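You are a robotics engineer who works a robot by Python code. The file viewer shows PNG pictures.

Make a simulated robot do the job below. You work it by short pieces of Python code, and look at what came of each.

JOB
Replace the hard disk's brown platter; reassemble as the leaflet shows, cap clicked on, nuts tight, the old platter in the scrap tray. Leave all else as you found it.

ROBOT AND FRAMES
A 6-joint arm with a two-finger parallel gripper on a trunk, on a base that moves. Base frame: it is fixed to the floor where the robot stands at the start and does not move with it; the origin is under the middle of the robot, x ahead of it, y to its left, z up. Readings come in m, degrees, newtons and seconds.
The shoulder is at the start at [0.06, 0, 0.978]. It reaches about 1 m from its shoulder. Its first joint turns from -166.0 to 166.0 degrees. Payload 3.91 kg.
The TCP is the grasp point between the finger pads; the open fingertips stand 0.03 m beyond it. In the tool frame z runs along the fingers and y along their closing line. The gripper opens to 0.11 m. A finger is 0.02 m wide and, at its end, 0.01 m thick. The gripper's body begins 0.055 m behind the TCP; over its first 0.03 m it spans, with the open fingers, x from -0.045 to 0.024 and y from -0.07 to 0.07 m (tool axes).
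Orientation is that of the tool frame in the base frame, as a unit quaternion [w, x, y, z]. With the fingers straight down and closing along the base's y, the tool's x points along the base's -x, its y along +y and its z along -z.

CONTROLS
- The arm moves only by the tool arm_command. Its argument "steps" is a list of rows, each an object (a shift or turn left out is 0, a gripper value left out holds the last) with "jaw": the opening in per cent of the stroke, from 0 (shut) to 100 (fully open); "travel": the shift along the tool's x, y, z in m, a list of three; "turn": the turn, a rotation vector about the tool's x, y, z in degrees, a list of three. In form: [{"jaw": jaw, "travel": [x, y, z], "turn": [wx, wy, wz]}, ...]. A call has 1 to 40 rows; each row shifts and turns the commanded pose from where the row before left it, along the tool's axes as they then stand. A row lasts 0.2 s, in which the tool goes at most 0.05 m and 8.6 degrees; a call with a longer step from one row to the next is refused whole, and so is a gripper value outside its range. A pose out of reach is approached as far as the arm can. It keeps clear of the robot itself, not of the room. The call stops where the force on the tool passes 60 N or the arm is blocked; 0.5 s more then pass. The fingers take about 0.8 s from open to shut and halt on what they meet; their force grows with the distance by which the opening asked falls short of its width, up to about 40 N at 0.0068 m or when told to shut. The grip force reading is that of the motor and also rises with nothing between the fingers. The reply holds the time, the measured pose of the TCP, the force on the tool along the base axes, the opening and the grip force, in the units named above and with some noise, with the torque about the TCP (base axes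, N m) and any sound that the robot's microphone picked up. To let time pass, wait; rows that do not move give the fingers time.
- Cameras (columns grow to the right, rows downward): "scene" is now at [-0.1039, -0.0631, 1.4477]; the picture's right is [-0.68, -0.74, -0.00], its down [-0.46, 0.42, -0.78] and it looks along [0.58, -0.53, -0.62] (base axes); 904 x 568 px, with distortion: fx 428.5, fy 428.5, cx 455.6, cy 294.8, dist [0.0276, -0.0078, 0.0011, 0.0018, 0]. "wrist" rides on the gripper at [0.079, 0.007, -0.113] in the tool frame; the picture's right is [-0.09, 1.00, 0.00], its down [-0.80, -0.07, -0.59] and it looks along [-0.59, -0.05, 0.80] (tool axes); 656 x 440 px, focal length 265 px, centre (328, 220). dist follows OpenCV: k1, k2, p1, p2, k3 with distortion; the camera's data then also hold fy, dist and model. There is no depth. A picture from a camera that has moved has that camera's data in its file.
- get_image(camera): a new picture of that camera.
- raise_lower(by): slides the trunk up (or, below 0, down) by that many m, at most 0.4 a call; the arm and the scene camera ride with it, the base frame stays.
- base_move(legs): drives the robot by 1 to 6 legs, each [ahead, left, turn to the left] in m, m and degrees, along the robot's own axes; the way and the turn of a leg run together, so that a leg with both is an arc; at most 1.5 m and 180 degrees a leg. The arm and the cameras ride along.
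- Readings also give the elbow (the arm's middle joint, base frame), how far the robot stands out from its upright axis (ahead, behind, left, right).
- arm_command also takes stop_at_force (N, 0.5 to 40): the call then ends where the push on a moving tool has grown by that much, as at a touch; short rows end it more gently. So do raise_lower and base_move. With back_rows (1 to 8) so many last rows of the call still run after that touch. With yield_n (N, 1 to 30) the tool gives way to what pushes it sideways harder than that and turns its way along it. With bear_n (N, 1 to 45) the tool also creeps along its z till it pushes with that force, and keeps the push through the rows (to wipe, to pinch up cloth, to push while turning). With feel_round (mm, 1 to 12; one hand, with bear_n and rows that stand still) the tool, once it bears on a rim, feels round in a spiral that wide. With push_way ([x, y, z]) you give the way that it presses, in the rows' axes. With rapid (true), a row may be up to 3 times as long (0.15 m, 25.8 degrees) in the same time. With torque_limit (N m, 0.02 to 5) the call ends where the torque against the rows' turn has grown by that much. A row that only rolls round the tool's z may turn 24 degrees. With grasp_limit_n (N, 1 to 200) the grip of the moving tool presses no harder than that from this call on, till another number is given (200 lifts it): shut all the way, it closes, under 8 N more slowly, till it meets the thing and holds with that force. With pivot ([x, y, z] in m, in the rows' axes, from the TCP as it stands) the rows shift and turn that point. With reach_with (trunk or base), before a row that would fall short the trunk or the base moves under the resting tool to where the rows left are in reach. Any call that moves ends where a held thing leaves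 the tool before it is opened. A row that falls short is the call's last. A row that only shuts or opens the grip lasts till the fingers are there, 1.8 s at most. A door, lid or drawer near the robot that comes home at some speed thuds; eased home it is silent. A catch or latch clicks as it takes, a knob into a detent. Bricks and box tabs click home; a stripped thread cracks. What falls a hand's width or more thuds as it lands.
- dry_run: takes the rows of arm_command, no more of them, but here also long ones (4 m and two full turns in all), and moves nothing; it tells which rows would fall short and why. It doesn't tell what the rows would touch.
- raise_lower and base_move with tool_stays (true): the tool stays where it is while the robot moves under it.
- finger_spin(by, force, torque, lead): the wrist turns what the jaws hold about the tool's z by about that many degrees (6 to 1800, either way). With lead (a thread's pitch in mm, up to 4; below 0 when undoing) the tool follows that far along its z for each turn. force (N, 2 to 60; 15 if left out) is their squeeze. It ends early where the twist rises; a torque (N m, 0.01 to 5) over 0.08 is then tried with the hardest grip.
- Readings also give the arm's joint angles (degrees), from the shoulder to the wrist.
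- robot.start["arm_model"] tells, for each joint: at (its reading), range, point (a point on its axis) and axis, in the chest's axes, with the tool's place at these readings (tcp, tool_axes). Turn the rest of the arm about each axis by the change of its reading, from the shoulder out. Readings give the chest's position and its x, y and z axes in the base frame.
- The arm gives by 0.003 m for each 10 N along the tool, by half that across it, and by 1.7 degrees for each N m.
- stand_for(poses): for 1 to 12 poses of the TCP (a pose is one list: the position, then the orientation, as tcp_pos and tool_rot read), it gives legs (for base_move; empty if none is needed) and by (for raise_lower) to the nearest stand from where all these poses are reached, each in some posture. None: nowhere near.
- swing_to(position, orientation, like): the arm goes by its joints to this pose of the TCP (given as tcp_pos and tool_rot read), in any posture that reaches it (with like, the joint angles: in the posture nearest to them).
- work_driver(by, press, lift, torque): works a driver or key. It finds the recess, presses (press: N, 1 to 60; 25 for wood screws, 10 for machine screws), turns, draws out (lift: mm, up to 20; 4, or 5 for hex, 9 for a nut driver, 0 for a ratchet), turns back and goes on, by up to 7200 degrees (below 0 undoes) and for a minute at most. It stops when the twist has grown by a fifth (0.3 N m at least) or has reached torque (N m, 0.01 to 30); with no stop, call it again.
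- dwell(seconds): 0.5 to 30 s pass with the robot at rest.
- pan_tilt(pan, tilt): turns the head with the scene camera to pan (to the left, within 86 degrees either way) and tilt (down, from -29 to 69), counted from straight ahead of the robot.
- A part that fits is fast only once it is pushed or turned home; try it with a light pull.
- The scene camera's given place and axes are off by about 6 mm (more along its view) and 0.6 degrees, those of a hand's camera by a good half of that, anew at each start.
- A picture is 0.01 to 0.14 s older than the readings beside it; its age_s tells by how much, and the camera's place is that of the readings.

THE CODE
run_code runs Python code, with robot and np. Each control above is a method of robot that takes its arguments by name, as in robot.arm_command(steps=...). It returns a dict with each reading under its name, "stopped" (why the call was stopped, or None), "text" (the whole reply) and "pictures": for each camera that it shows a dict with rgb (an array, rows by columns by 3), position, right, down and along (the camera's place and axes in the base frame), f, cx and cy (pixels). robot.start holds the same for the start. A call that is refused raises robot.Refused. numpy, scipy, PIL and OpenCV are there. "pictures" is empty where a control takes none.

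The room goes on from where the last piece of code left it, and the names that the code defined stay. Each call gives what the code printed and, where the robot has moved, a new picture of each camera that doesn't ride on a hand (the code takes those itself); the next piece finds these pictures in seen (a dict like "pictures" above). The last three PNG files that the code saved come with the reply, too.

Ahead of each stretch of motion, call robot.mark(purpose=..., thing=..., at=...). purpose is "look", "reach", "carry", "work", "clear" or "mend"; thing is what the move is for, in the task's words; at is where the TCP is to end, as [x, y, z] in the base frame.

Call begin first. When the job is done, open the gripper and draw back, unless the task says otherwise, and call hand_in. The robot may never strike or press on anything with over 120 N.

Request:
begin()

```text
The code runs in /workdir/runs/start0.
t: 0.0
tcp_pos: [0.0148, -0.4473, 1.0899]
tool_rot: [0.0, 0.0, 1.0, 0.001]
ft_force: [0.2, -0.5, 0.5]
ft_torque: [0.04, -0.02, -0.02]
gripper_width: 0.11
grasp_force: 0.0
joint angles: [87.3, 19.2, 0.0, 79.6, 0.0, 81.2, -87.3]
elbow: [0.0632, -0.0935, 1.3974]
trunk travel left (down, up): [-0.393, 0.147]
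robot x, y, heading: [0.0013, 0.0016, -0.1]
stands out: [0.28, 0.28, 0.28, 0.517]
chest position: [-0.0005, -0.001, 0.9778]
chest axes: [[1.0, 0.0, 0.0005], [0.0, 1.0, 0.0013], [-0.0005, -0.0013, 1.0]]
head pan, tilt: [-42.5, 38.4]
at 0 s; pictures: scene
```

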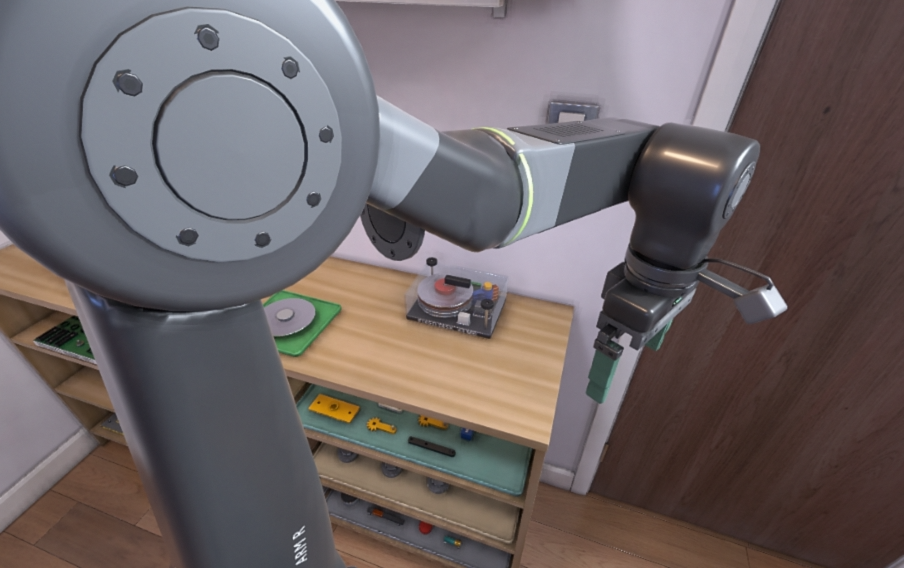

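```python
import numpy as np, cv2, json
from PIL import Image
print({k:v for k,v in robot.start.items() if k not in ('pictures','text')})
s=robot.get_image(camera='scene'); w=robot.get_image(camera='wrist')
for nm,r in (('scene',s),('wrist',w)):
    p=r['pictures'][nm]
    print({k:v for k,v in p.items() if k!='rgb'})
im=s['pictures']['scene']['rgb']
Image.fromarray(im[230:380,240:540]).resize((1500,750),Image.LANCZOS).save('a.png')
Image.fromarray(w['pictures']['wrist']['rgb']).save('w.png')
print(s['text'])
```

```text
{'stopped': None, 't': 0.0, 'tcp_pos': [0.0148, -0.4473, 1.0899], 'tool_rot': [0.0, 0.0, 1.0, 0.001], 'ft_force': [0.2, -0.5, 0.5], 'ft_torque': [0.04, -0.02, -0.02], 'gripper_width': 0.11, 'grasp_force': 0.0, 'joint angles': [87.3, 19.2, 0.0, 79.6, 0.0, 81.2, -87.3], 'elbow': [0.0632, -0.0935, 1.3974], 'trunk travel left (down, up)': [-0.393, 0.147], 'robot x, y, heading': [0.0013, 0.0016, -0.1], 'stands out': [0.28, 0.28, 0.28, 0.517], 'chest position': [-0.0005, -0.001, 0.9778], 'chest axes': [[1.0, 0.0, 0.0005], [0.0, 1.0, 0.0013], [-0.0005, -0.0013, 1.0]], 'head pan, tilt': [-42.5, 38.4], 'arm_model': {'at': [87.35, 19.25, 0.0, 79.56, 0.0, 81.18, -87.35], 'range': [[-164.0, 164.0], [-84.0, 118.0], [0.0, 0.0], [2.0, 152.0], [-164.0, 164.0], [-115.0, 115.0], [-172.0, 172.0]], 'point': [[0.0604, 0.001, -0.1799], [0.0605, 0.0013, 0.0001], [0.0626, -0.041, 0.1219], [0.0651, -0.0926, 0.4226], [0.07, -0.1988, 0.3557], [0.0162, -0.4435, 0.3186], [0.0161, -0.4436, 0.2486]], 'axis': [[-0.0005, -0.0013, -1.0], [0.9989, 0.0463, -0.0006], [0.0, 0.0, 0.0], [0.9989, 0.0463, -0.0006], [0.0457, -0.9874, -0.1518], [0.9989, 0.0463, -0.0007], [-0.0006, -0.0016, -1.0]], 'slides': [False, False, False, False, False, False, False], 'tcp': [0.016, -0.4438, 0.1136], 'tool_axes':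 [[-1.0, 0.0, 0.0006], [0.0, 1.0, -0.0016], [-0.0006, -0.0016, -1.0]]}}
{'position': array([-0.1039, -0.0631,  1.4477]), 'right': array([-0.6753, -0.7375, -0.0013]), 'down': array([-0.4574,  0.4203, -0.7837]), 'along': array([ 0.5785, -0.5286, -0.6212]), 'f': 428.5, 'cx': 455.6, 'cy': 294.8, 'fy': 428.5, 'dist': array([ 0.0276, -0.0078,  0.0011,  0.0018,  0.    ]), 'model': 'radial', 'age_s': 0.04}
{'position': array([-0.0645, -0.4411,  1.2024]), 'right': array([0.0883, 0.9961, 0.0021]), 'down': array([ 0.8006, -0.0722,  0.5949]), 'along': array([ 0.5927, -0.0508, -0.8038]), 'f': 264.9, 'cx': 328.0, 'cy': 220.0, 'age_s': 0.04}
taken
at 0 s; pictures: a.png, w.png
```

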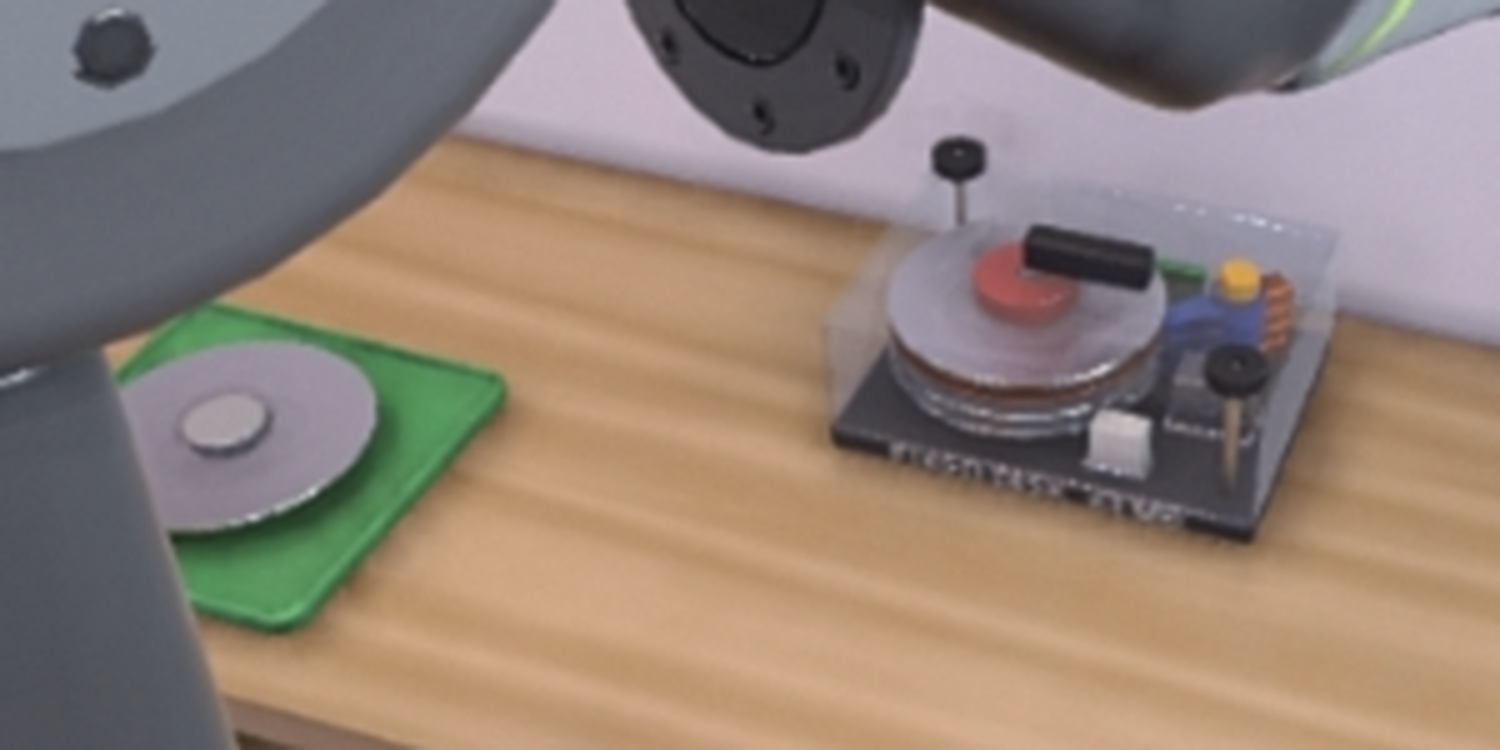

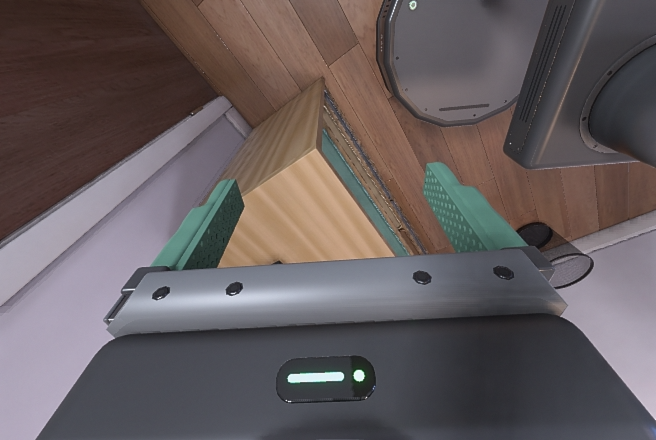

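```python
def ray(p,u,v):
    if 'dist' in p and p.get('dist') is not None:
        K=np.array([[p['f'],0,p['cx']],[0,p.get('fy',p['f']),p['cy']],[0,0,1.]])
        x,y=cv2.undistortPoints(np.array([[[u,v]]],float),K,np.array(p['dist'],float))[0,0]
    else:
        x,y=(u-p['cx'])/p['f'],(v-p['cy'])/p['f']
    d=x*np.array(p['right'])+y*np.array(p['down'])+np.array(p['along'])
    return np.array(p['position'],float),d/np.linalg.norm(d)
def onz(p,u,v,z):
    o,d=ray(p,u,v); return o+d*(z-o[2])/d[2]
def tri(*obs):
    A=np.zeros((3,3));b=np.zeros(3);rs=[]
    for p,u,v in obs:
        o,d=ray(p,u,v);M=np.eye(3)-np.outer(d,d);A+=M;b+=M@o;rs.append((o,M))
    X=np.linalg.solve(A,b)
    return X,[float(np.linalg.norm(M@(X-o))) for o,M in rs]
def proj(p,X):
    X=np.atleast_2d(np.array(X,float))-np.array(p['position'])
    c=np.stack([X@np.array(p['right']),X@np.array(p['down']),X@np.array(p['along'])],1)
    K=np.array([[p['f'],0,p['cx']],[0,p.get('fy',p['f']),p['cy']],[0,0,1.]])
    d=np.array(p['dist'],float) if p.get('dist') is not None else np.zeros(5)
    return cv2.projectPoints(c,np.zeros(3),np.zeros(3),K,d)[0][:,0]
np.set_printoptions(precision=4,suppress=True)
S0=s['pictures']['scene'];W0=w['pictures']['wrist']
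X,e=tri((S0,549,445),(W0,319,149));print(X,e)
z=X[2]
for n,uv in dict(fr=(549,445),br=(573,306),fl=(290,372),bl=(335,258),bl2=(10,247),fl2=(0,288),diskFL=(407,319),diskFR=(490,338),plat=(286,315),trayFR=(297,356),trayBR=(341,308)).items():
    print(n,onz(S0,*uv,z))
```

```text
[ 0.1013 -0.47    0.7761] [0.00016405276601925625, 0.00016405276601927295]
fr [ 0.1011 -0.4699  0.7761]
br [ 0.296  -0.8153  0.7761]
fl [ 0.5637 -0.2122  0.7761]
bl [ 0.8761 -0.4965  0.7761]
bl2 [1.5609 0.1645 0.7761]
fl2 [1.3278 0.199  0.7761]
diskFL [ 0.5313 -0.4883  0.7761]
diskFR [ 0.3548 -0.5862  0.7761]
plat [ 0.7376 -0.2854  0.7761]
trayFR [ 0.5958 -0.2433  0.7761]
trayBR [ 0.6718 -0.3948  0.7761]
at 0 s; pictures: none, as the robot has not moved
```

```python
print(onz(W0,535,235,0),onz(W0,565,275,0.0))
A=np.array([0.487,-0.874]);L=np.array([0.874,0.487])
goal=0.09*A+0.30*L; th=np.radians(-60.8)
M=np.array([[np.sin(th)/th,-(1-np.cos(th))/th],[(1-np.cos(th))/th,np.sin(th)/th]])
v=np.linalg.solve(M,goal);print(goal,v)
robot.mark(purpose='reach',thing='hard disk',at=[-0.10,-0.085,1.09])
r=robot.base_move(legs=[[float(v[0]),float(v[1]),-60.8]]);print(r['text'])
robot.mark(purpose='look',thing='leaflet, scrap tray and hard disk',at=r['tcp_pos'])
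r=robot.pan_tilt(pan=12,tilt=45);print(r['text'])
```

```text
[1.0418 0.6909 0.    ] [1.4206 1.0218 0.    ]
[0.306  0.0674] [0.241  0.2234]
t: 3.1
tcp_pos: [-0.0739, -0.1604, 1.0899]
tool_rot: [0.002, 0.507, 0.862, 0.0]
ft_force: [0.6, 0.2, 0.0]
ft_torque: [-0.02, -0.02, 0.0]
gripper_width: 0.11
grasp_force: 0.0
joint angles: [87.4, 19.3, 0.0, 79.5, 0.0, 81.2, -87.4]
elbow: [0.255, -0.0339, 1.4015]
trunk travel left (down, up): [-0.393, 0.147]
robot x, y, heading: [0.3057, 0.0646, -61.3]
stands out: [0.28, 0.28, 0.28, 0.517]
chest position: [0.3081, 0.0678, 0.9784]
chest axes: [[0.4841, -0.875, 0.0007], [0.875, 0.4841, 0.0014], [-0.0015, -0.0001, 1.0]]
head pan, tilt: [-42.5, 38.4]
t: 4.8
tcp_pos: [-0.0734, -0.1605, 1.0901]
tool_rot: [0.002, 0.507, 0.862, 0.0]
ft_force: [0.3, -0.3, -0.5]
ft_torque: [0.0, 0.03, 0.0]
gripper_width: 0.11
grasp_force: 0.0
joint angles: [87.3, 19.3, 0.0, 79.5, 0.0, 81.2, -87.4]
elbow: [0.2604, -0.0345, 1.3995]
trunk travel left (down, up): [-0.393, 0.147]
robot x, y, heading: [0.3057, 0.0646, -61.3]
stands out: [0.28, 0.28, 0.28, 0.517]
chest position: [0.3083, 0.0677, 0.9784]
chest axes: [[0.4844, -0.8749, 0.0005], [0.8749, 0.4844, 0.0013], [-0.0014, -0.0001, 1.0]]
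head pan, tilt: [12.0, 45.0]
at 5 s; pictures: scene
```

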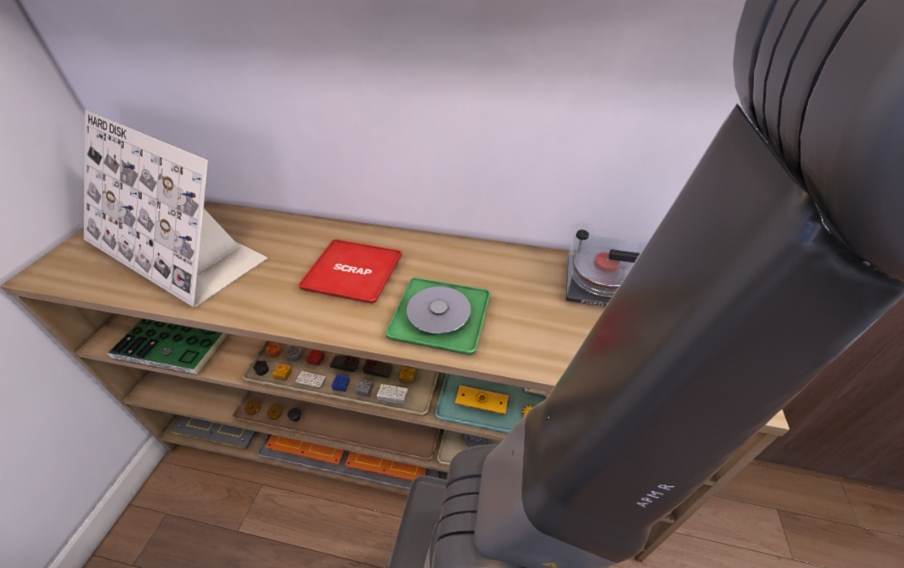

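```python
S1=seen['scene'];print({k:v for k,v in S1.items() if k!='rgb'})
zt=0.776
def al(X): return np.array([X[0]*A[0]+X[1]*A[1],X[0]*L[0]+X[1]*L[1]]+list(X[2:]))
for n,uv in dict(fl=(2,287),fr=(787,428),leafL=(84,240),leafR=(194,306),leafB=(267,258),scr1=(334,239),scr2=(402,251),scr3=(375,302),scr4=(299,287),g1=(411,278),g2=(490,290),g3=(475,354),g4=(386,336),diskFL=(566,301)).items():
    X=onz(S1,*uv,zt);print(n,X,al(X))
def stack(cam,n=6):
    ps=[robot.get_image(camera=cam)['pictures'][cam] for i in range(n)]
    p=dict(ps[-1]);p['rgb']=np.mean([q['rgb'].astype(float) for q in ps],0).round().astype(np.uint8)
    for k in('position','right','down','along'):p[k]=np.mean([q[k] for q in ps],0)
    return p
S1=stack('scene')
def crop(p,x0,y0,x1,y1,k,fn):
    Image.fromarray(p['rgb'][y0:y1,x0:x1]).resize((int((x1-x0)*k),int((y1-y0)*k)),Image.LANCZOS).save(fn)
crop(S1,70,100,230,315,6,'a.png')
```

```text
{'position': array([0.2819, 0.1524, 1.4376]), 'right': array([-0.7547, -0.656 , -0.0011]), 'down': array([-0.4626,  0.5334, -0.7082]), 'along': array([ 0.4652, -0.534 , -0.706 ]), 'f': 428.5, 'cx': 455.6, 'cy': 294.8, 'fy': 428.5, 'dist': array([ 0.0276, -0.0078,  0.0011,  0.0018,  0.    ]), 'model': 'radial', 'age_s': 0.034}
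fl [1.4887 0.2863 0.776 ] [0.4748 1.4405 0.776 ]
fr [ 0.1041 -0.4708  0.776 ] [ 0.4622 -0.1383  0.776 ]
leafL [1.5416 0.1101 0.776 ] [0.6545 1.401  0.776 ]
leafR [1.1154 0.0406 0.776 ] [0.5077 0.9947 0.776 ]
leafB [ 1.14  -0.147  0.776] [0.6837 0.9247 0.776 ]
scr1 [ 1.0793 -0.2977  0.776 ] [0.7858 0.7983 0.776 ]
scr2 [ 0.9158 -0.3766  0.776 ] [0.7751 0.617  0.776 ]
scr3 [ 0.8345 -0.2179  0.776 ] [0.5968 0.6232 0.776 ]
scr4 [ 0.9974 -0.1384  0.776 ] [0.6067 0.8044 0.776 ]
g1 [ 0.8301 -0.3224  0.776 ] [0.686  0.5686 0.776 ]
g2 [ 0.6703 -0.4092  0.776 ] [0.684  0.3865 0.776 ]
g3 [ 0.5842 -0.251   0.776 ] [0.5038 0.3884 0.776 ]
g4 [ 0.7464 -0.1693  0.776 ] [0.5114 0.5699 0.776 ]
diskFL [ 0.5264 -0.4892  0.776 ] [0.6839 0.2218 0.776 ]
at 5 s; pictures: a.png
```

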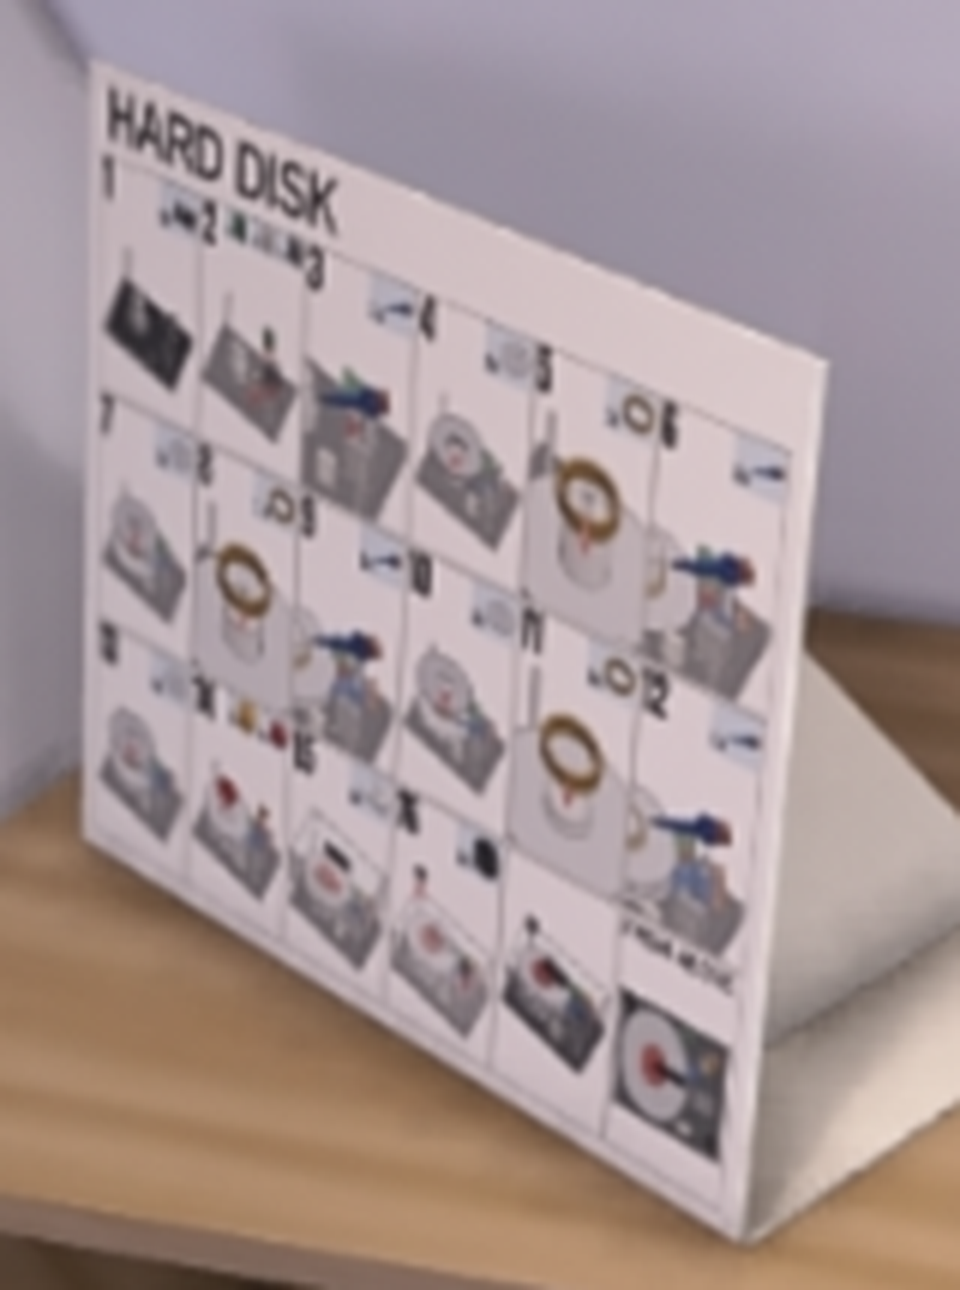

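```python
S1=stack('scene',16)
src=np.array([[92,62],[828,360],[742,1245],[84,835]],float)/6+[70,100]-0.42
dst=np.array([[0,0],[1500,0],[1500,1100],[0,1100]],float)
H=cv2.getPerspectiveTransform(src.astype('f4'),dst.astype('f4'))
o=cv2.warpPerspective(S1['rgb'],H,(1500,1100),flags=cv2.INTER_LANCZOS4)
Image.fromarray(o).save('a.png')
```

```text
at 5 s; pictures: a.png
```

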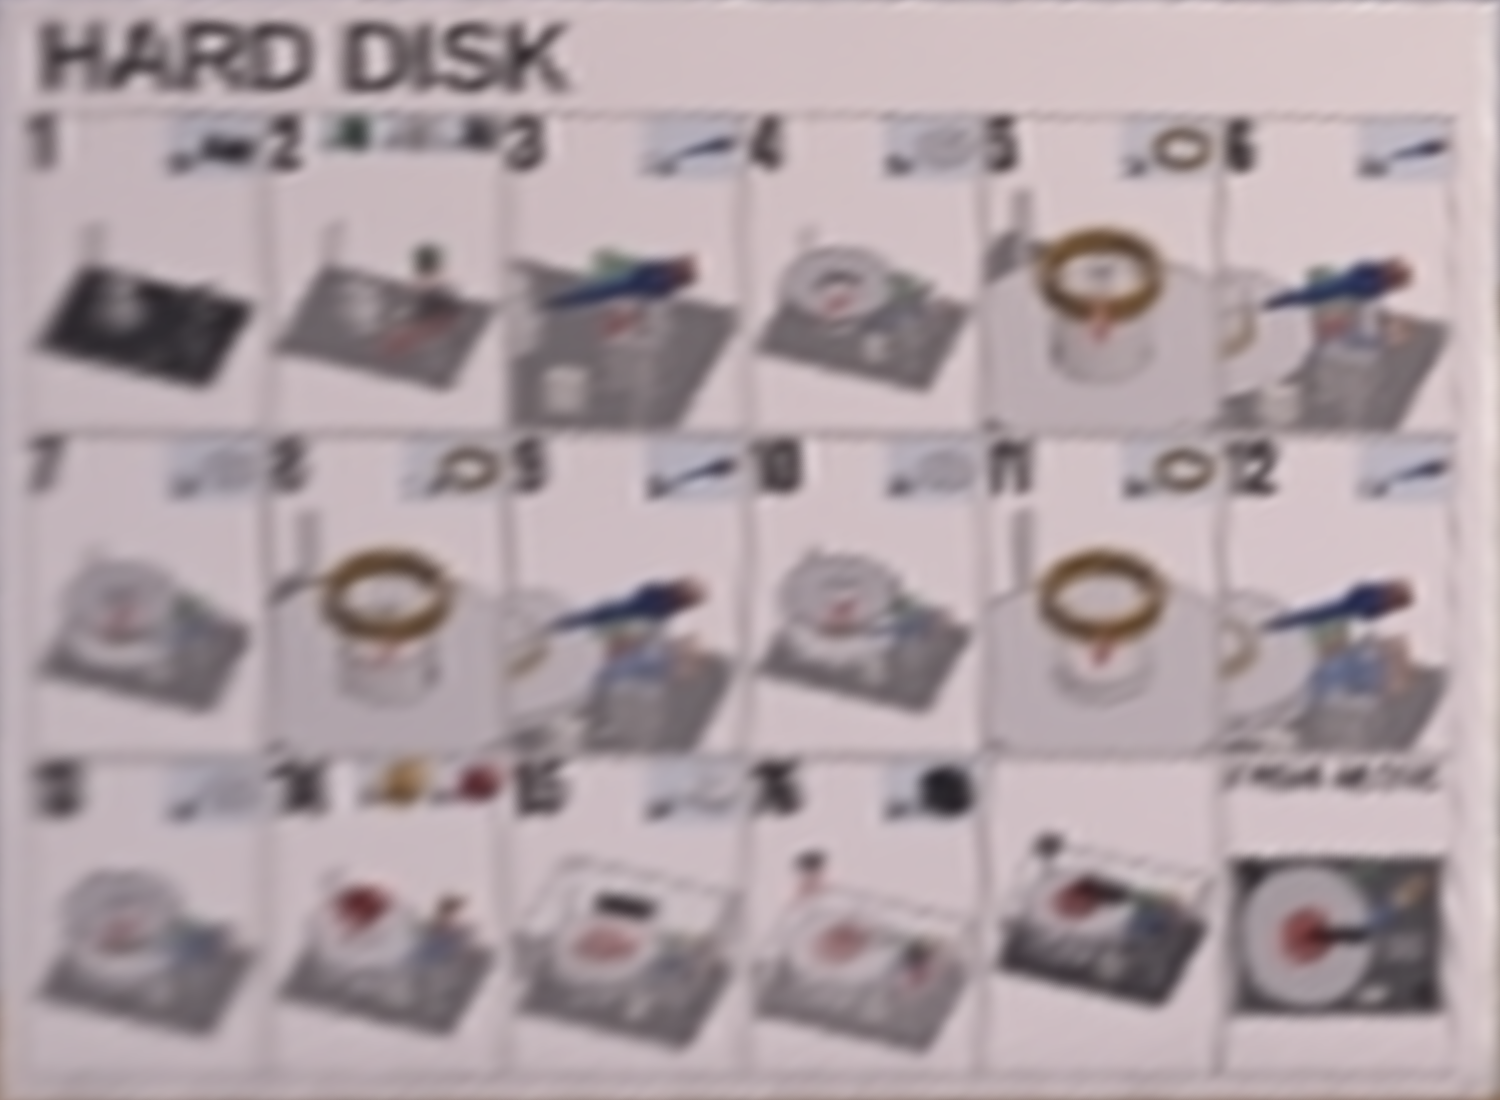

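```python
crop(S1,550,215,660,315,10,'a.png')
crop(S1,375,265,505,365,10,'b.png')
crop(S0,395,245,520,345,10,'c.png')
for n,o in dict(nutRL=((S0,431.3,261.2),(S1,582,234.5)),red=((S0,444.5,285),(S1,606,260)),hub=((S0,285,314),(S1,438.5,306)),FL=((S0,406.5,318),(S1,566,300.5))).items():
    X,e=tri(*o);print(n,X,al(X),e)
def ona(p,u,v,a):
    o,d=ray(p,u,v);n=np.r_[A,0];return o+d*(a-o@n)/(d@n)
for uv in [(547,100),(600,104),(498,12),(340,0),(505,0)]:
    print(uv,al(ona(S0,*uv,0.865)))
for uv in [(210,203),(400,228),(565,250)]:print(al(onz(S1,*uv,zt)))
```

```text
nutRL [ 0.5719 -0.6011  0.8677] [0.8039 0.2071 0.8677] [0.0005186245166311534, 0.0005186245166311973]
red [ 0.4988 -0.5791  0.8485] [0.749  0.154  0.8485] [0.00025842456520808616, 0.0002584245652084275]
hub [ 0.6995 -0.2742  0.8109] [0.5803 0.4778 0.8109] [0.0005213278011670613, 0.0005213278011670837]
FL [ 0.524  -0.4818  0.7865] [0.6763 0.2233 0.7865] [0.0011260208116865642, 0.0011260208116865655]
(547, 100) [ 0.865  -0.0133  1.2343]
(600, 104) [ 0.865  -0.1079  1.2344]
(498, 12) [0.865  0.0887 1.3672]
(340, 0) [0.865  0.3938 1.3775]
(505, 0) [0.865  0.0777 1.3842]
[0.8674 1.1983 0.776 ]
[0.8645 0.6496 0.776 ]
[0.8597 0.229  0.776 ]
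at 5 s; pictures: a.png, b.png, c.png
```

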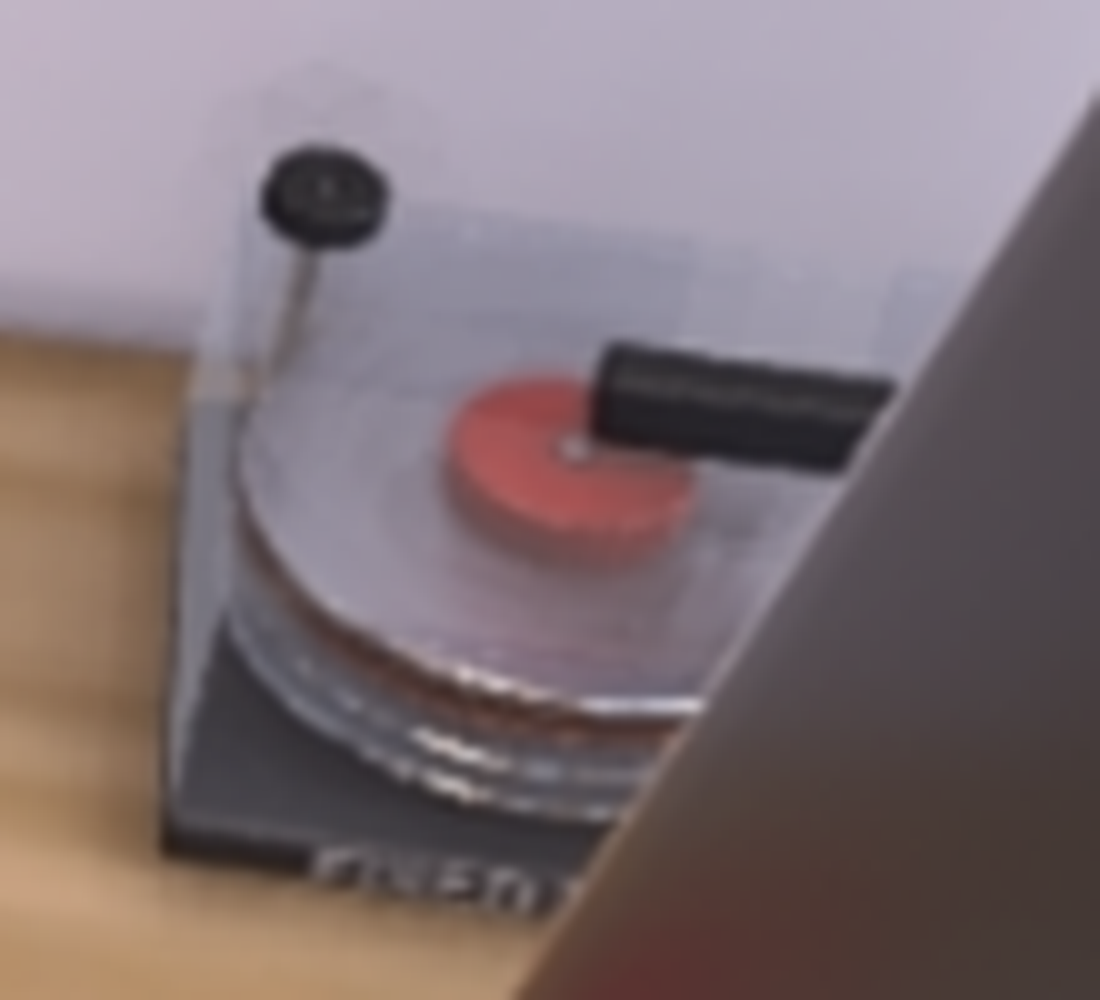

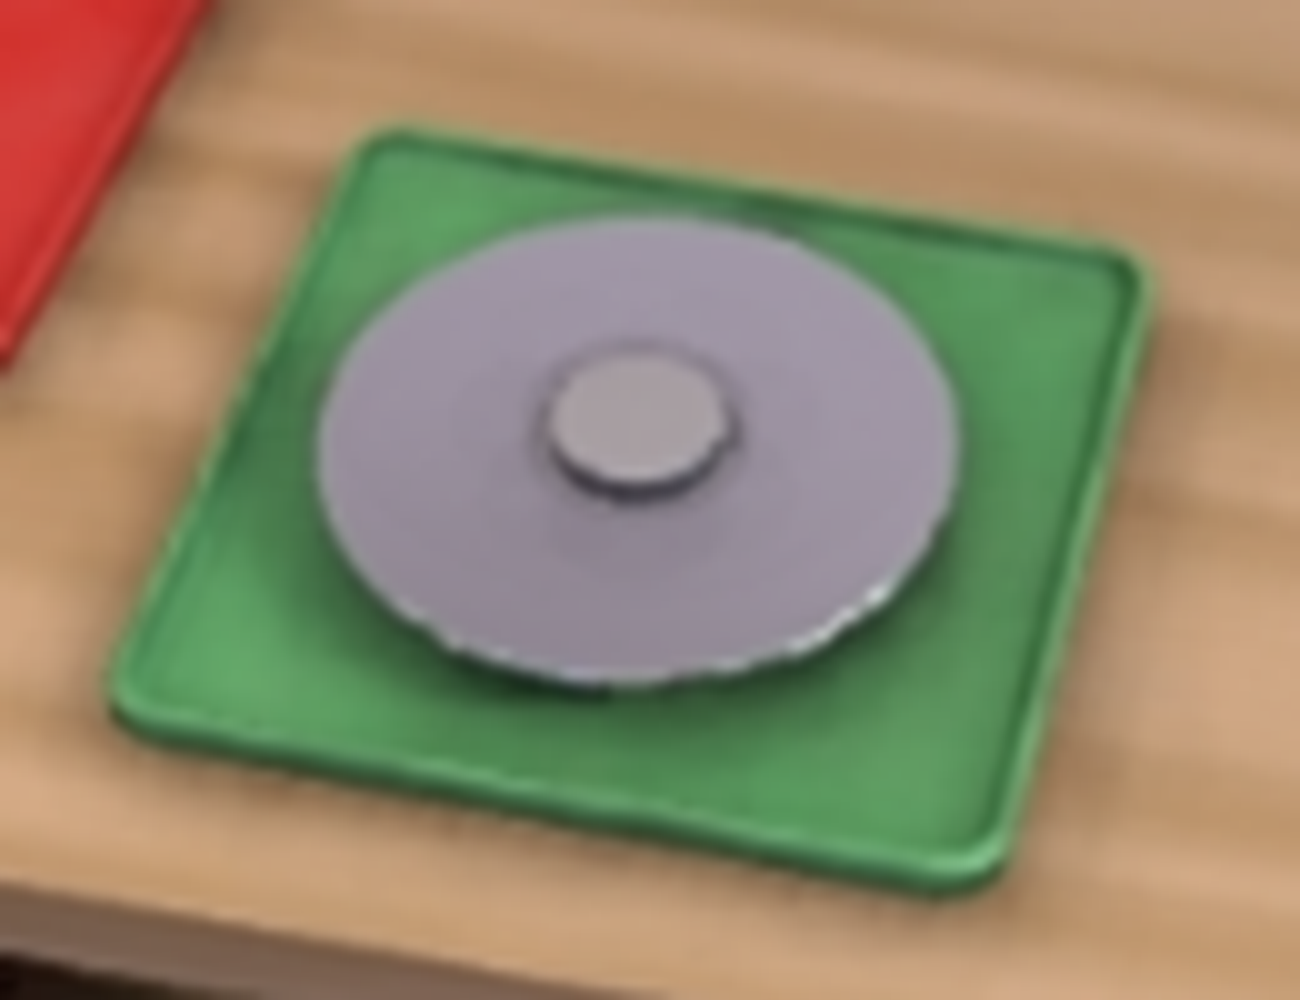

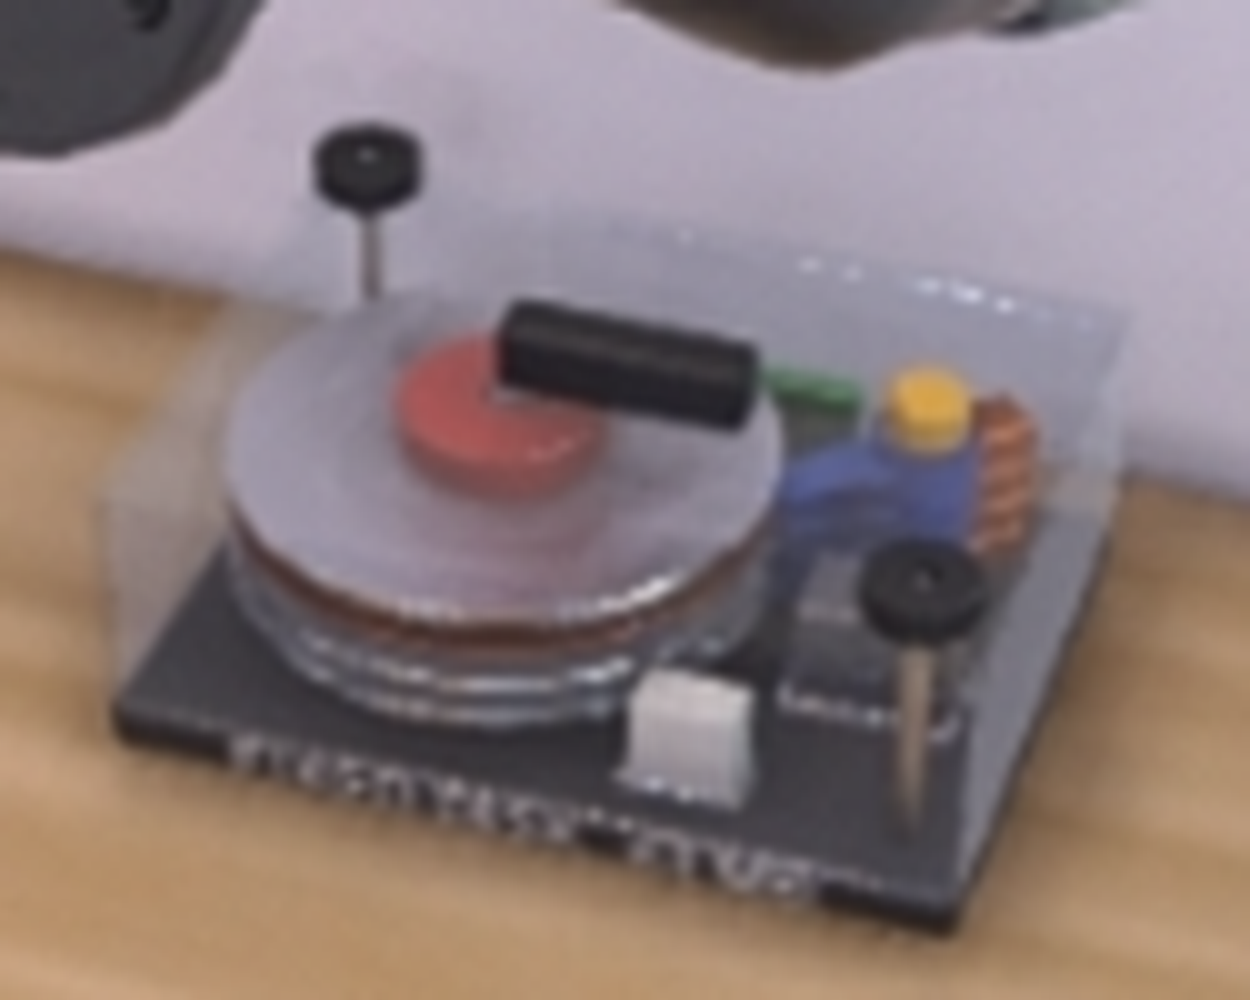

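```python
from scipy.optimize import least_squares
def fitc(P):
    P=np.array(P)[:,:2];c0=P.mean(0)
    f=lambda q:np.linalg.norm(P-q[:2],axis=1)-q[2]
    r=least_squares(f,[*c0,0.03]);return r.x,np.std(r.fun)
def cp(x0,y0,k,pts): return [(x0+(u+0.5)/k-0.5,y0+(v+0.5)/k-0.5) for u,v in pts]
pts=cp(375,265,10,[(316,450),(640,215),(960,440),(620,685),(420,620),(860,610),(440,268),(860,280)])
for z in (0.79,0.80,0.81):
    print(z,fitc([al(onz(S1,u,v,z)) for u,v in pts]))
pts=cp(375,265,10,[(548,420),(640,348),(728,415),(635,485)])
print(fitc([al(onz(S1,u,v,0.811)) for u,v in pts]))
pts=cp(395,245,10,[(225,450),(783,460),(500,625),(330,580),(690,575),(330,322),(420,295)])
for z in (0.83,0.84):
    print(z,fitc([al(onz(S0,u,v,z)) for u,v in pts]))
for n,uv,z in [('nutFR',(925,580),0.87),('yel',(928,398),0.85),('h1',(515,318),0.885),('h2',(750,360),0.885),('FR',(958,910),0.786),('BR',(1120,520),0.786),('FL',(113,715),0.786)]:
    print(n,al(onz(S0,*cp(395,245,10,[uv])[0],z)))
```

```text
0.79 (array([0.5941, 0.4821, 0.0664]), np.float64(0.0005688560408494395))
0.8 (array([0.585 , 0.4796, 0.0653]), np.float64(0.0005600719759814852))
0.81 (array([0.5759, 0.4771, 0.0643]), np.float64(0.0005512879111134904))
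(array([0.5807, 0.4781, 0.0186]), np.float64(0.00045494057117298145))
0.83 (array([0.7574, 0.1558, 0.0653]), np.float64(0.0009191871700839551))
0.84 (array([0.7452, 0.1513, 0.0643]), np.float64(0.0009043063675894795))
nutFR [0.692  0.0376 0.87  ]
yel [0.7802 0.0597 0.85  ]
h1 [0.7346 0.1445 0.885 ]
h2 [0.736 0.09  0.885]
FR [0.6829 0.0237 0.786 ]
BR [0.8297 0.0211 0.786 ]
FL [0.6842 0.2282 0.786 ]
at 5 s; pictures: none, as the robot has not moved
```

```python
from scipy.spatial.transform import Rotation as Rot, Slerp
ang=np.radians(-60.9);A=np.array([np.cos(ang),np.sin(ang)]);L=np.array([-np.sin(ang),np.cos(ang)])
F=np.array([[A[0],L[0],0],[A[1],L[1],0],[0,0,1.]])   # shelf frame -> base frame
R0=np.diag([-1.,1,-1])
def ori(yaw=0,pitch=0,roll=0):
    # yaw about vertical; pitch leans the fingers forward; roll about tool z
    return Rot.from_euler('z',yaw,degrees=True).as_matrix()@Rot.from_euler('y',-pitch,degrees=True).as_matrix()@R0@Rot.from_euler('z',roll,degrees=True).as_matrix()
last=r
def pose(r=None):
    r=r or last;q=r['tool_rot']
    return F.T@np.array(r['tcp_pos']),F.T@Rot.from_quat([q[1],q[2],q[3],q[0]]).as_matrix()
def W(p): return [float(x) for x in F@np.array(p,float)]
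def quat(R):
    q=Rot.from_matrix(F@R).as_quat();return [float(q[3]),float(q[0]),float(q[1]),float(q[2])]
def mkrows(wps,v=0.045,w=8.0,start=None,jaw=None,ease=True):
    p,R=start or pose()
    P=[p];Q=[R]
    for wp in wps:
        P.append(np.array(wp[0],float));Q.append(Q[-1] if len(wp)<2 or wp[1] is None else wp[1])
    c=[0]
    for i in range(1,len(P)):
        d=np.linalg.norm(P[i]-P[i-1])/v;a=np.degrees(Rot.from_matrix(Q[i-1].T@Q[i]).magnitude())/w
        c.append(c[-1]+max(d,a,1e-6))
    c=np.array(c);T=c[-1]
    if ease and T>2.5:
        n=int(np.ceil(T+1.2));wt=np.ones(n);wt[0]=0.5;wt[-1]=0.3
    else:
        n=max(1,int(np.ceil(T-1e-6)));wt=np.ones(n)
    ss=np.minimum(np.cumsum(wt)/wt.sum()*T,T)
    sl=Slerp(c,Rot.from_matrix(np.array(Q)));P=np.array(P)
    rows=[];pp,RR=p,R
    for s_ in ss:
        pn=np.array([np.interp(s_,c,P[:,k]) for k in range(3)]);Rn=sl(s_).as_matrix()
        row={'travel':[float(x) for x in RR.T@(pn-pp)],'turn':[float(x) for x in Rot.from_matrix(RR.T@Rn).as_rotvec(degrees=True)]}
        rows.append(row);pp,RR=pn,Rn
    if jaw is not None: rows[0]['jaw']=float(np.clip(jaw/0.11*100,0,100))
    return rows
def rep(r):
    p,R=pose(r)
    print('t',r['t'],'p',p,'x',R[:,0].round(3),'z',R[:,2].round(3),'F',(F.T@np.array(r['ft_force'])).round(1),'T',(F.T@np.array(r['ft_torque'])).round(2),'w',r['gripper_width'],'g',r['grasp_force'],'J',r['joint angles'],'stop',r['stopped'])
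    known=('t:','tcp_pos','tool_rot','ft_force:','ft_torque:','gripper_width','grasp_force','joint angles','elbow','trunk travel','robot x','stands out','chest ','head pan')
    for l_ in r['text'].split('\n'):
        if l_.strip() and not l_.startswith(known):print('  >',l_)
def cmd(rows,**kw):
    global last
    last=robot.arm_command(steps=rows,**kw);rep(last);return last
def go(wps,v=0.045,w=8.0,jaw=None,still=0,ease=True,**kw):
    rows=mkrows(wps,v,w,jaw=jaw,ease=ease)+[{'travel':[0,0,0]} for _ in range(still)]
    return cmd(rows,**kw)
def mark(pu,th,p): robot.mark(purpose=pu,thing=th,at=W(p))
def toS(p):
    q=dict(p)
    for k in('position','right','down','along'):q[k]=F.T@np.array(p[k],float)
    return q
shots={}
def shot(name,cam='wrist',n=6):
    p=toS(stack(cam,n));p['tcp']=pose();p['w']=last['gripper_width'];shots[name]=p;return p
def full(p,fn,k=2): crop(p,0,0,p['rgb'].shape[1],p['rgb'].shape[0],k,fn)
S0s=toS(S0);S1s=toS(S1)
print(pose())
rows=mkrows([((0.40,-0.02,1.02),ori(0,8)),((0.645,0.115,0.915),ori(0,20))])
print(robot.dry_run(steps=rows)['text'])
mark('reach','front nut',(0.645,0.115,0.915))
cmd(rows)
p=shot('v1');full(p,'a.png')
```

```text
(array([ 0.1045, -0.1422,  1.0901]), array([[-1.    ,  0.0004,  0.0034],
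       [ 0.0004,  1.    ,  0.002 ],
       [-0.0034,  0.002 , -1.    ]]))
every row is in reach
t 8.8 p [0.6466 0.1157 0.9131] x [-0.941  0.005 -0.339] z [ 0.339  0.002 -0.941] F [-0.1  0.3 -0.8] T [-0.03 -0.01 -0.02] w 0.11 g 0.0 J [15.8, 34.0, 0.0, 90.8, 9.0, 36.3, -22.0] stop None
  > joints allow a turn about the tool's z of: [190.0, -150.0]
at 9 s; pictures: scene, a.png
```

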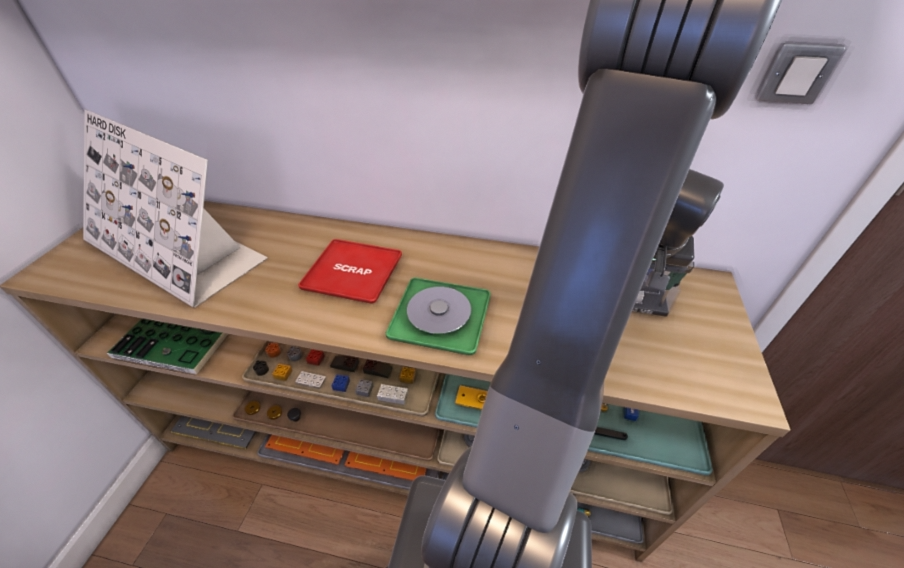

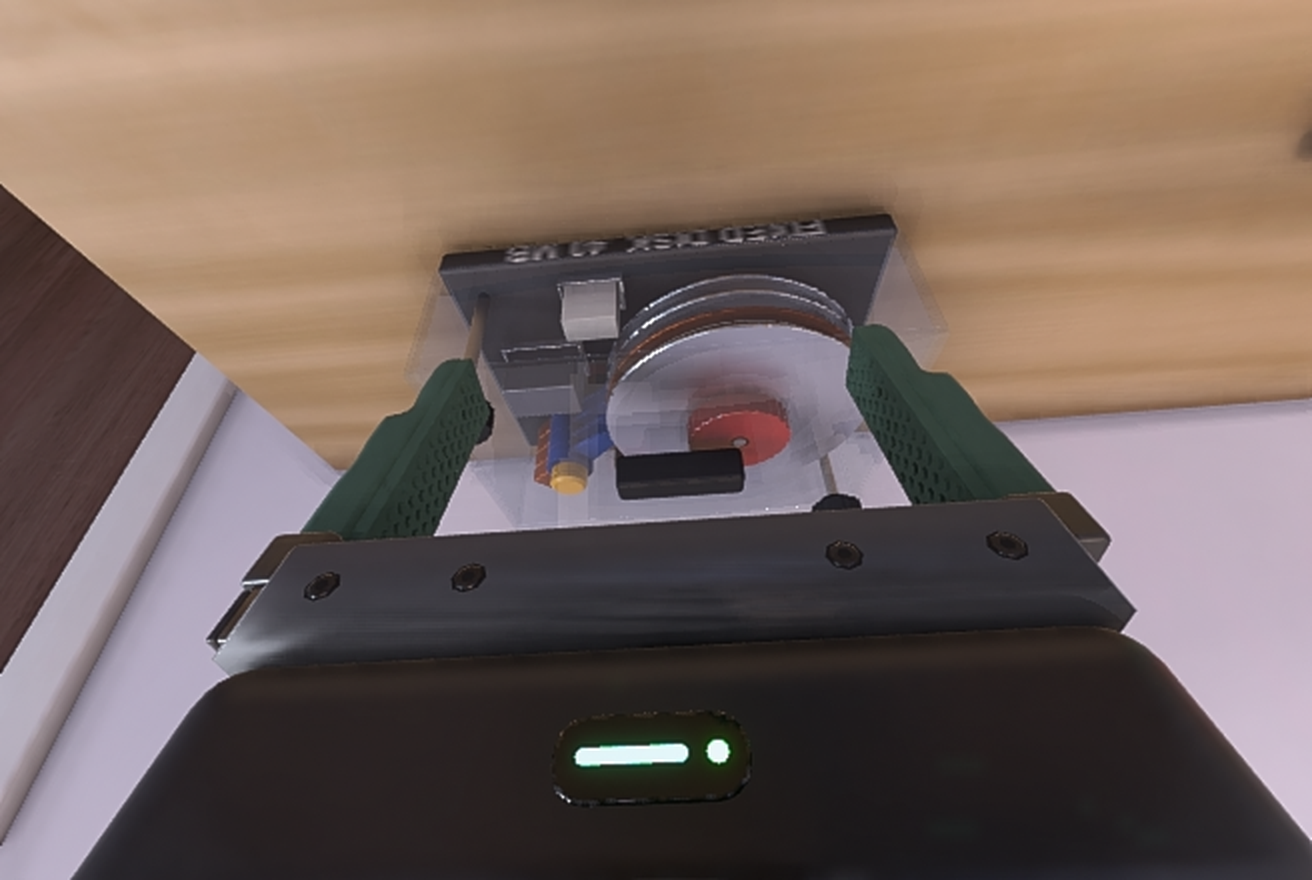

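```python
def gridcrop(p,x0,y0,x1,y1,k,fn,pts=None,step=10,gain=1.0,lines=None):
    im=cv2.resize(p['rgb'][y0:y1,x0:x1],None,fx=k,fy=k,interpolation=cv2.INTER_CUBIC)
    if gain!=1: im=(255*(im/255.)**(1/gain)).astype(np.uint8)
    im=np.ascontiguousarray(im)
    T=lambda u,v:(int(round((u-x0+0.5)*k-0.5)),int(round((v-y0+0.5)*k-0.5)))
    for u in range((x0//step+1)*step,x1,step):
        X=T(u,0)[0];cv2.line(im,(X,0),(X,8),(255,255,0),1);cv2.putText(im,str(u),(X-14,20),0,0.4,(255,255,0),1)
    for v_ in range((y0//step+1)*step,y1,step):
        Y=T(0,v_)[1];cv2.line(im,(0,Y),(8,Y),(255,255,0),1);cv2.putText(im,str(v_),(10,Y+4),0,0.4,(255,255,0),1)
    if pts is not None:
        for u,v_ in pts:
            if abs(u)<5000 and abs(v_)<5000: cv2.circle(im,T(u,v_),1,(0,255,0),-1)
    Image.fromarray(im).save(fn)
p=shot('v1',n=12)
gridcrop(p,200,95,480,275,5,'a.png',gain=1.2)
print({k:v for k,v in p.items() if k!='rgb'})
```

```text
{'position': array([0.5348, 0.1209, 0.9917]), 'right': array([0.0881, 0.9956, 0.0316]), 'down': array([ 0.5518, -0.0752,  0.8306]), 'along': array([ 0.8294, -0.0558, -0.556 ]), 'f': 264.9, 'cx': 328.0, 'cy': 220.0, 'age_s': 0.027, 'tcp': (array([0.6466, 0.1157, 0.9131]), array([[-0.9408,  0.0038,  0.339 ],
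       [ 0.0047,  1.    ,  0.002 ],
       [-0.339 ,  0.0034, -0.9408]])), 'w': 0.11}
at 9 s; pictures: a.png
```

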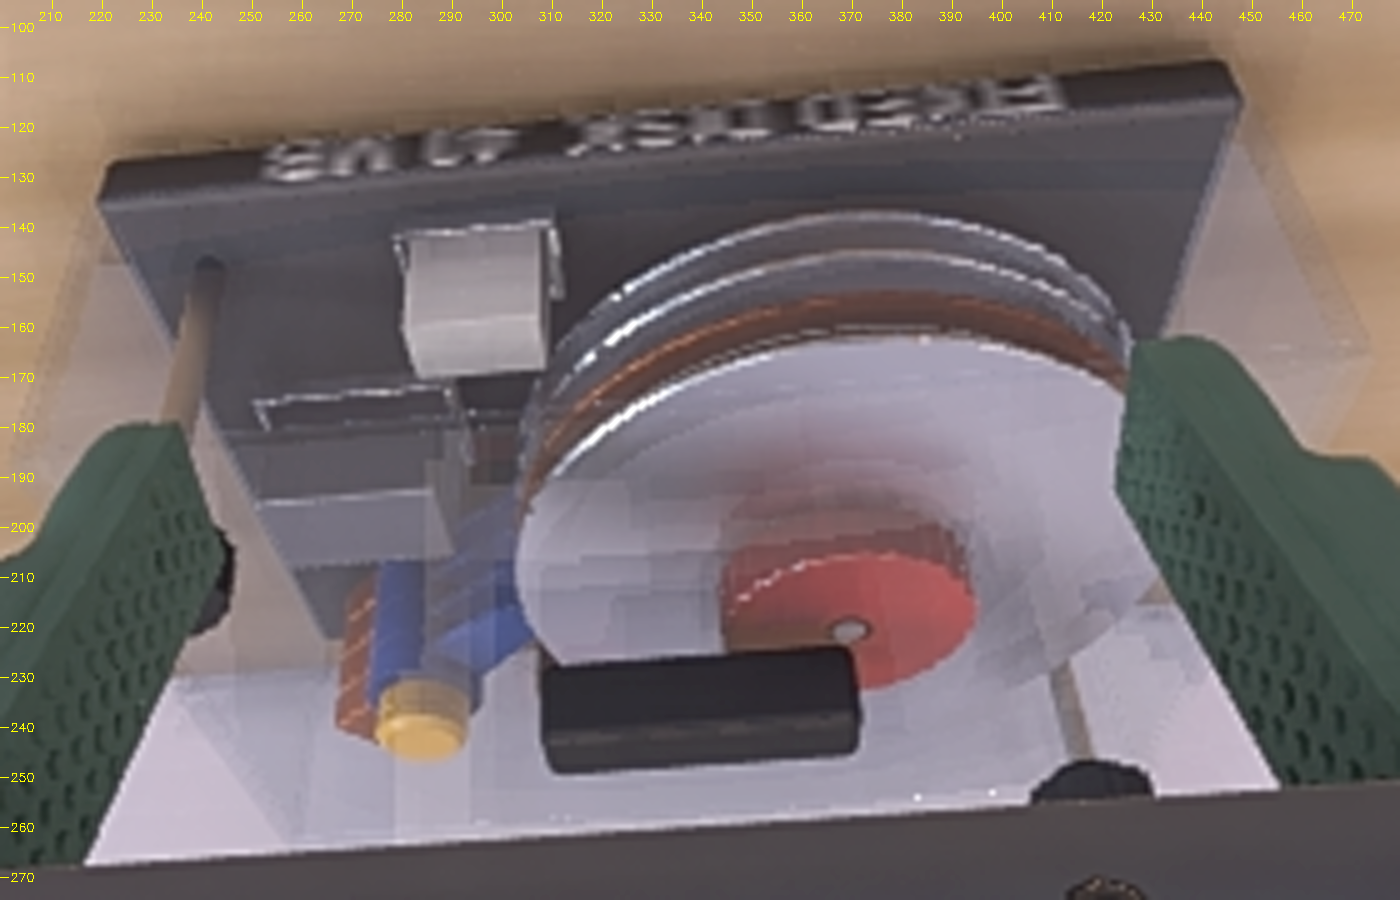

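```python
V1=shots['v1']
def c5(u,v): return cp(200,95,5,[(u,v)])[0]
def s0(u,v): return cp(395,245,10,[(u,v)])[0]
def s1(u,v): return cp(550,215,10,[(u,v)])[0]
for n,o in dict(stud=((V1,*c5(851,630)),(S1s,*s1(575,450)),(S0s,*s0(505,395))),yel=((V1,*c5(421,738)),(S0s,*s0(928,395))),FLtop=((V1,*c5(1240,100)),(S0s,*s0(113,712)),(S1s,*s1(165,825))),FRtop=((V1,*c5(100,205)),(S0s,*s0(958,905))),FLbot=((V1,*c5(1225,62)),(S0s,*s0(116,742)),(S1s,*s1(167,857))),FRbot=((V1,*c5(112,163)),(S0s,*s0(955,932))),post=((V1,*c5(211,262)),(S0s,*s0(908,838))),nutRL=((S0s,*s0(368,155)),(S1s,*s1(325,188)))).items():
    X,e=tri(*o);print(n,X,np.round(e,4))
def onA(p,u,v,a):
    o,d=ray(p,u,v);return o+d*(a-o[0])/d[0]
for a_ in (0.685,0.69):
  print([onA(V1,*c5(885,y),a_).round(4) for y in (212,250,292,335)])
print(onz(V1,*c5(560,742),0.885),onA(V1,*c5(560,742),0.745),onA(V1,*c5(850,727),0.745),onA(V1,*c5(700,657),0.745))
```

```text
stud [0.749  0.1506 0.8511] [0.0042 0.0021 0.0023]
yel [0.7718 0.0582 0.8567] [0.0003 0.0003]
FLtop [0.6859 0.2243 0.786 ] [0.0041 0.0045 0.0009]
FRtop [0.6741 0.0212 0.7994] [0.0027 0.0027]
FLbot [0.6826 0.2226 0.7797] [0.0041 0.0045 0.0007]
FRbot [0.6736 0.0217 0.7902] [0.0017 0.0017]
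post [0.6867 0.0365 0.8026] [0.0019 0.0019]
nutRL [0.8047 0.2077 0.8699] [0.0007 0.0007]
[array([0.685 , 0.1545, 0.8107]), array([0.685 , 0.1532, 0.8201]), array([0.685 , 0.1519, 0.8299]), array([0.685 , 0.1506, 0.8395])]
[array([0.69  , 0.1556, 0.8047]), array([0.69  , 0.1543, 0.8144]), array([0.69  , 0.1529, 0.8245]), array([0.69  , 0.1516, 0.8345])]
[0.7263 0.0936 0.885 ] [0.745  0.091  0.8746] [0.745  0.1434 0.8757] [0.745  0.1174 0.8585]
at 9 s; pictures: none, as the robot has not moved
```

```python
mark('reach','front nut',(0.692,0.037,0.925))
go([((0.675,0.07,0.935),ori(0,8)),((0.692,0.037,0.925),ori())],v=0.03,w=6,jaw=0.05)
p=shot('v2',n=10);full(p,'a.png');gridcrop(p,260,110,560,280,4.5,'b.png',gain=1.2)
```

```text
t 10.8 p [0.6914 0.0363 0.9261] x [-1.    -0.004  0.001] z [-0.001 -0.005 -1.   ] F [-0.5 -0.2  0.1] T [-0.   -0.04  0.02] w 0.0497 g 0.0 J [19.9, 46.8, 0.0, 64.5, -0.3, 68.6, -20.2] stop None
  > joints allow a turn about the tool's z of: [190.0, -150.0]
at 11 s; pictures: scene, a.png, b.png
```

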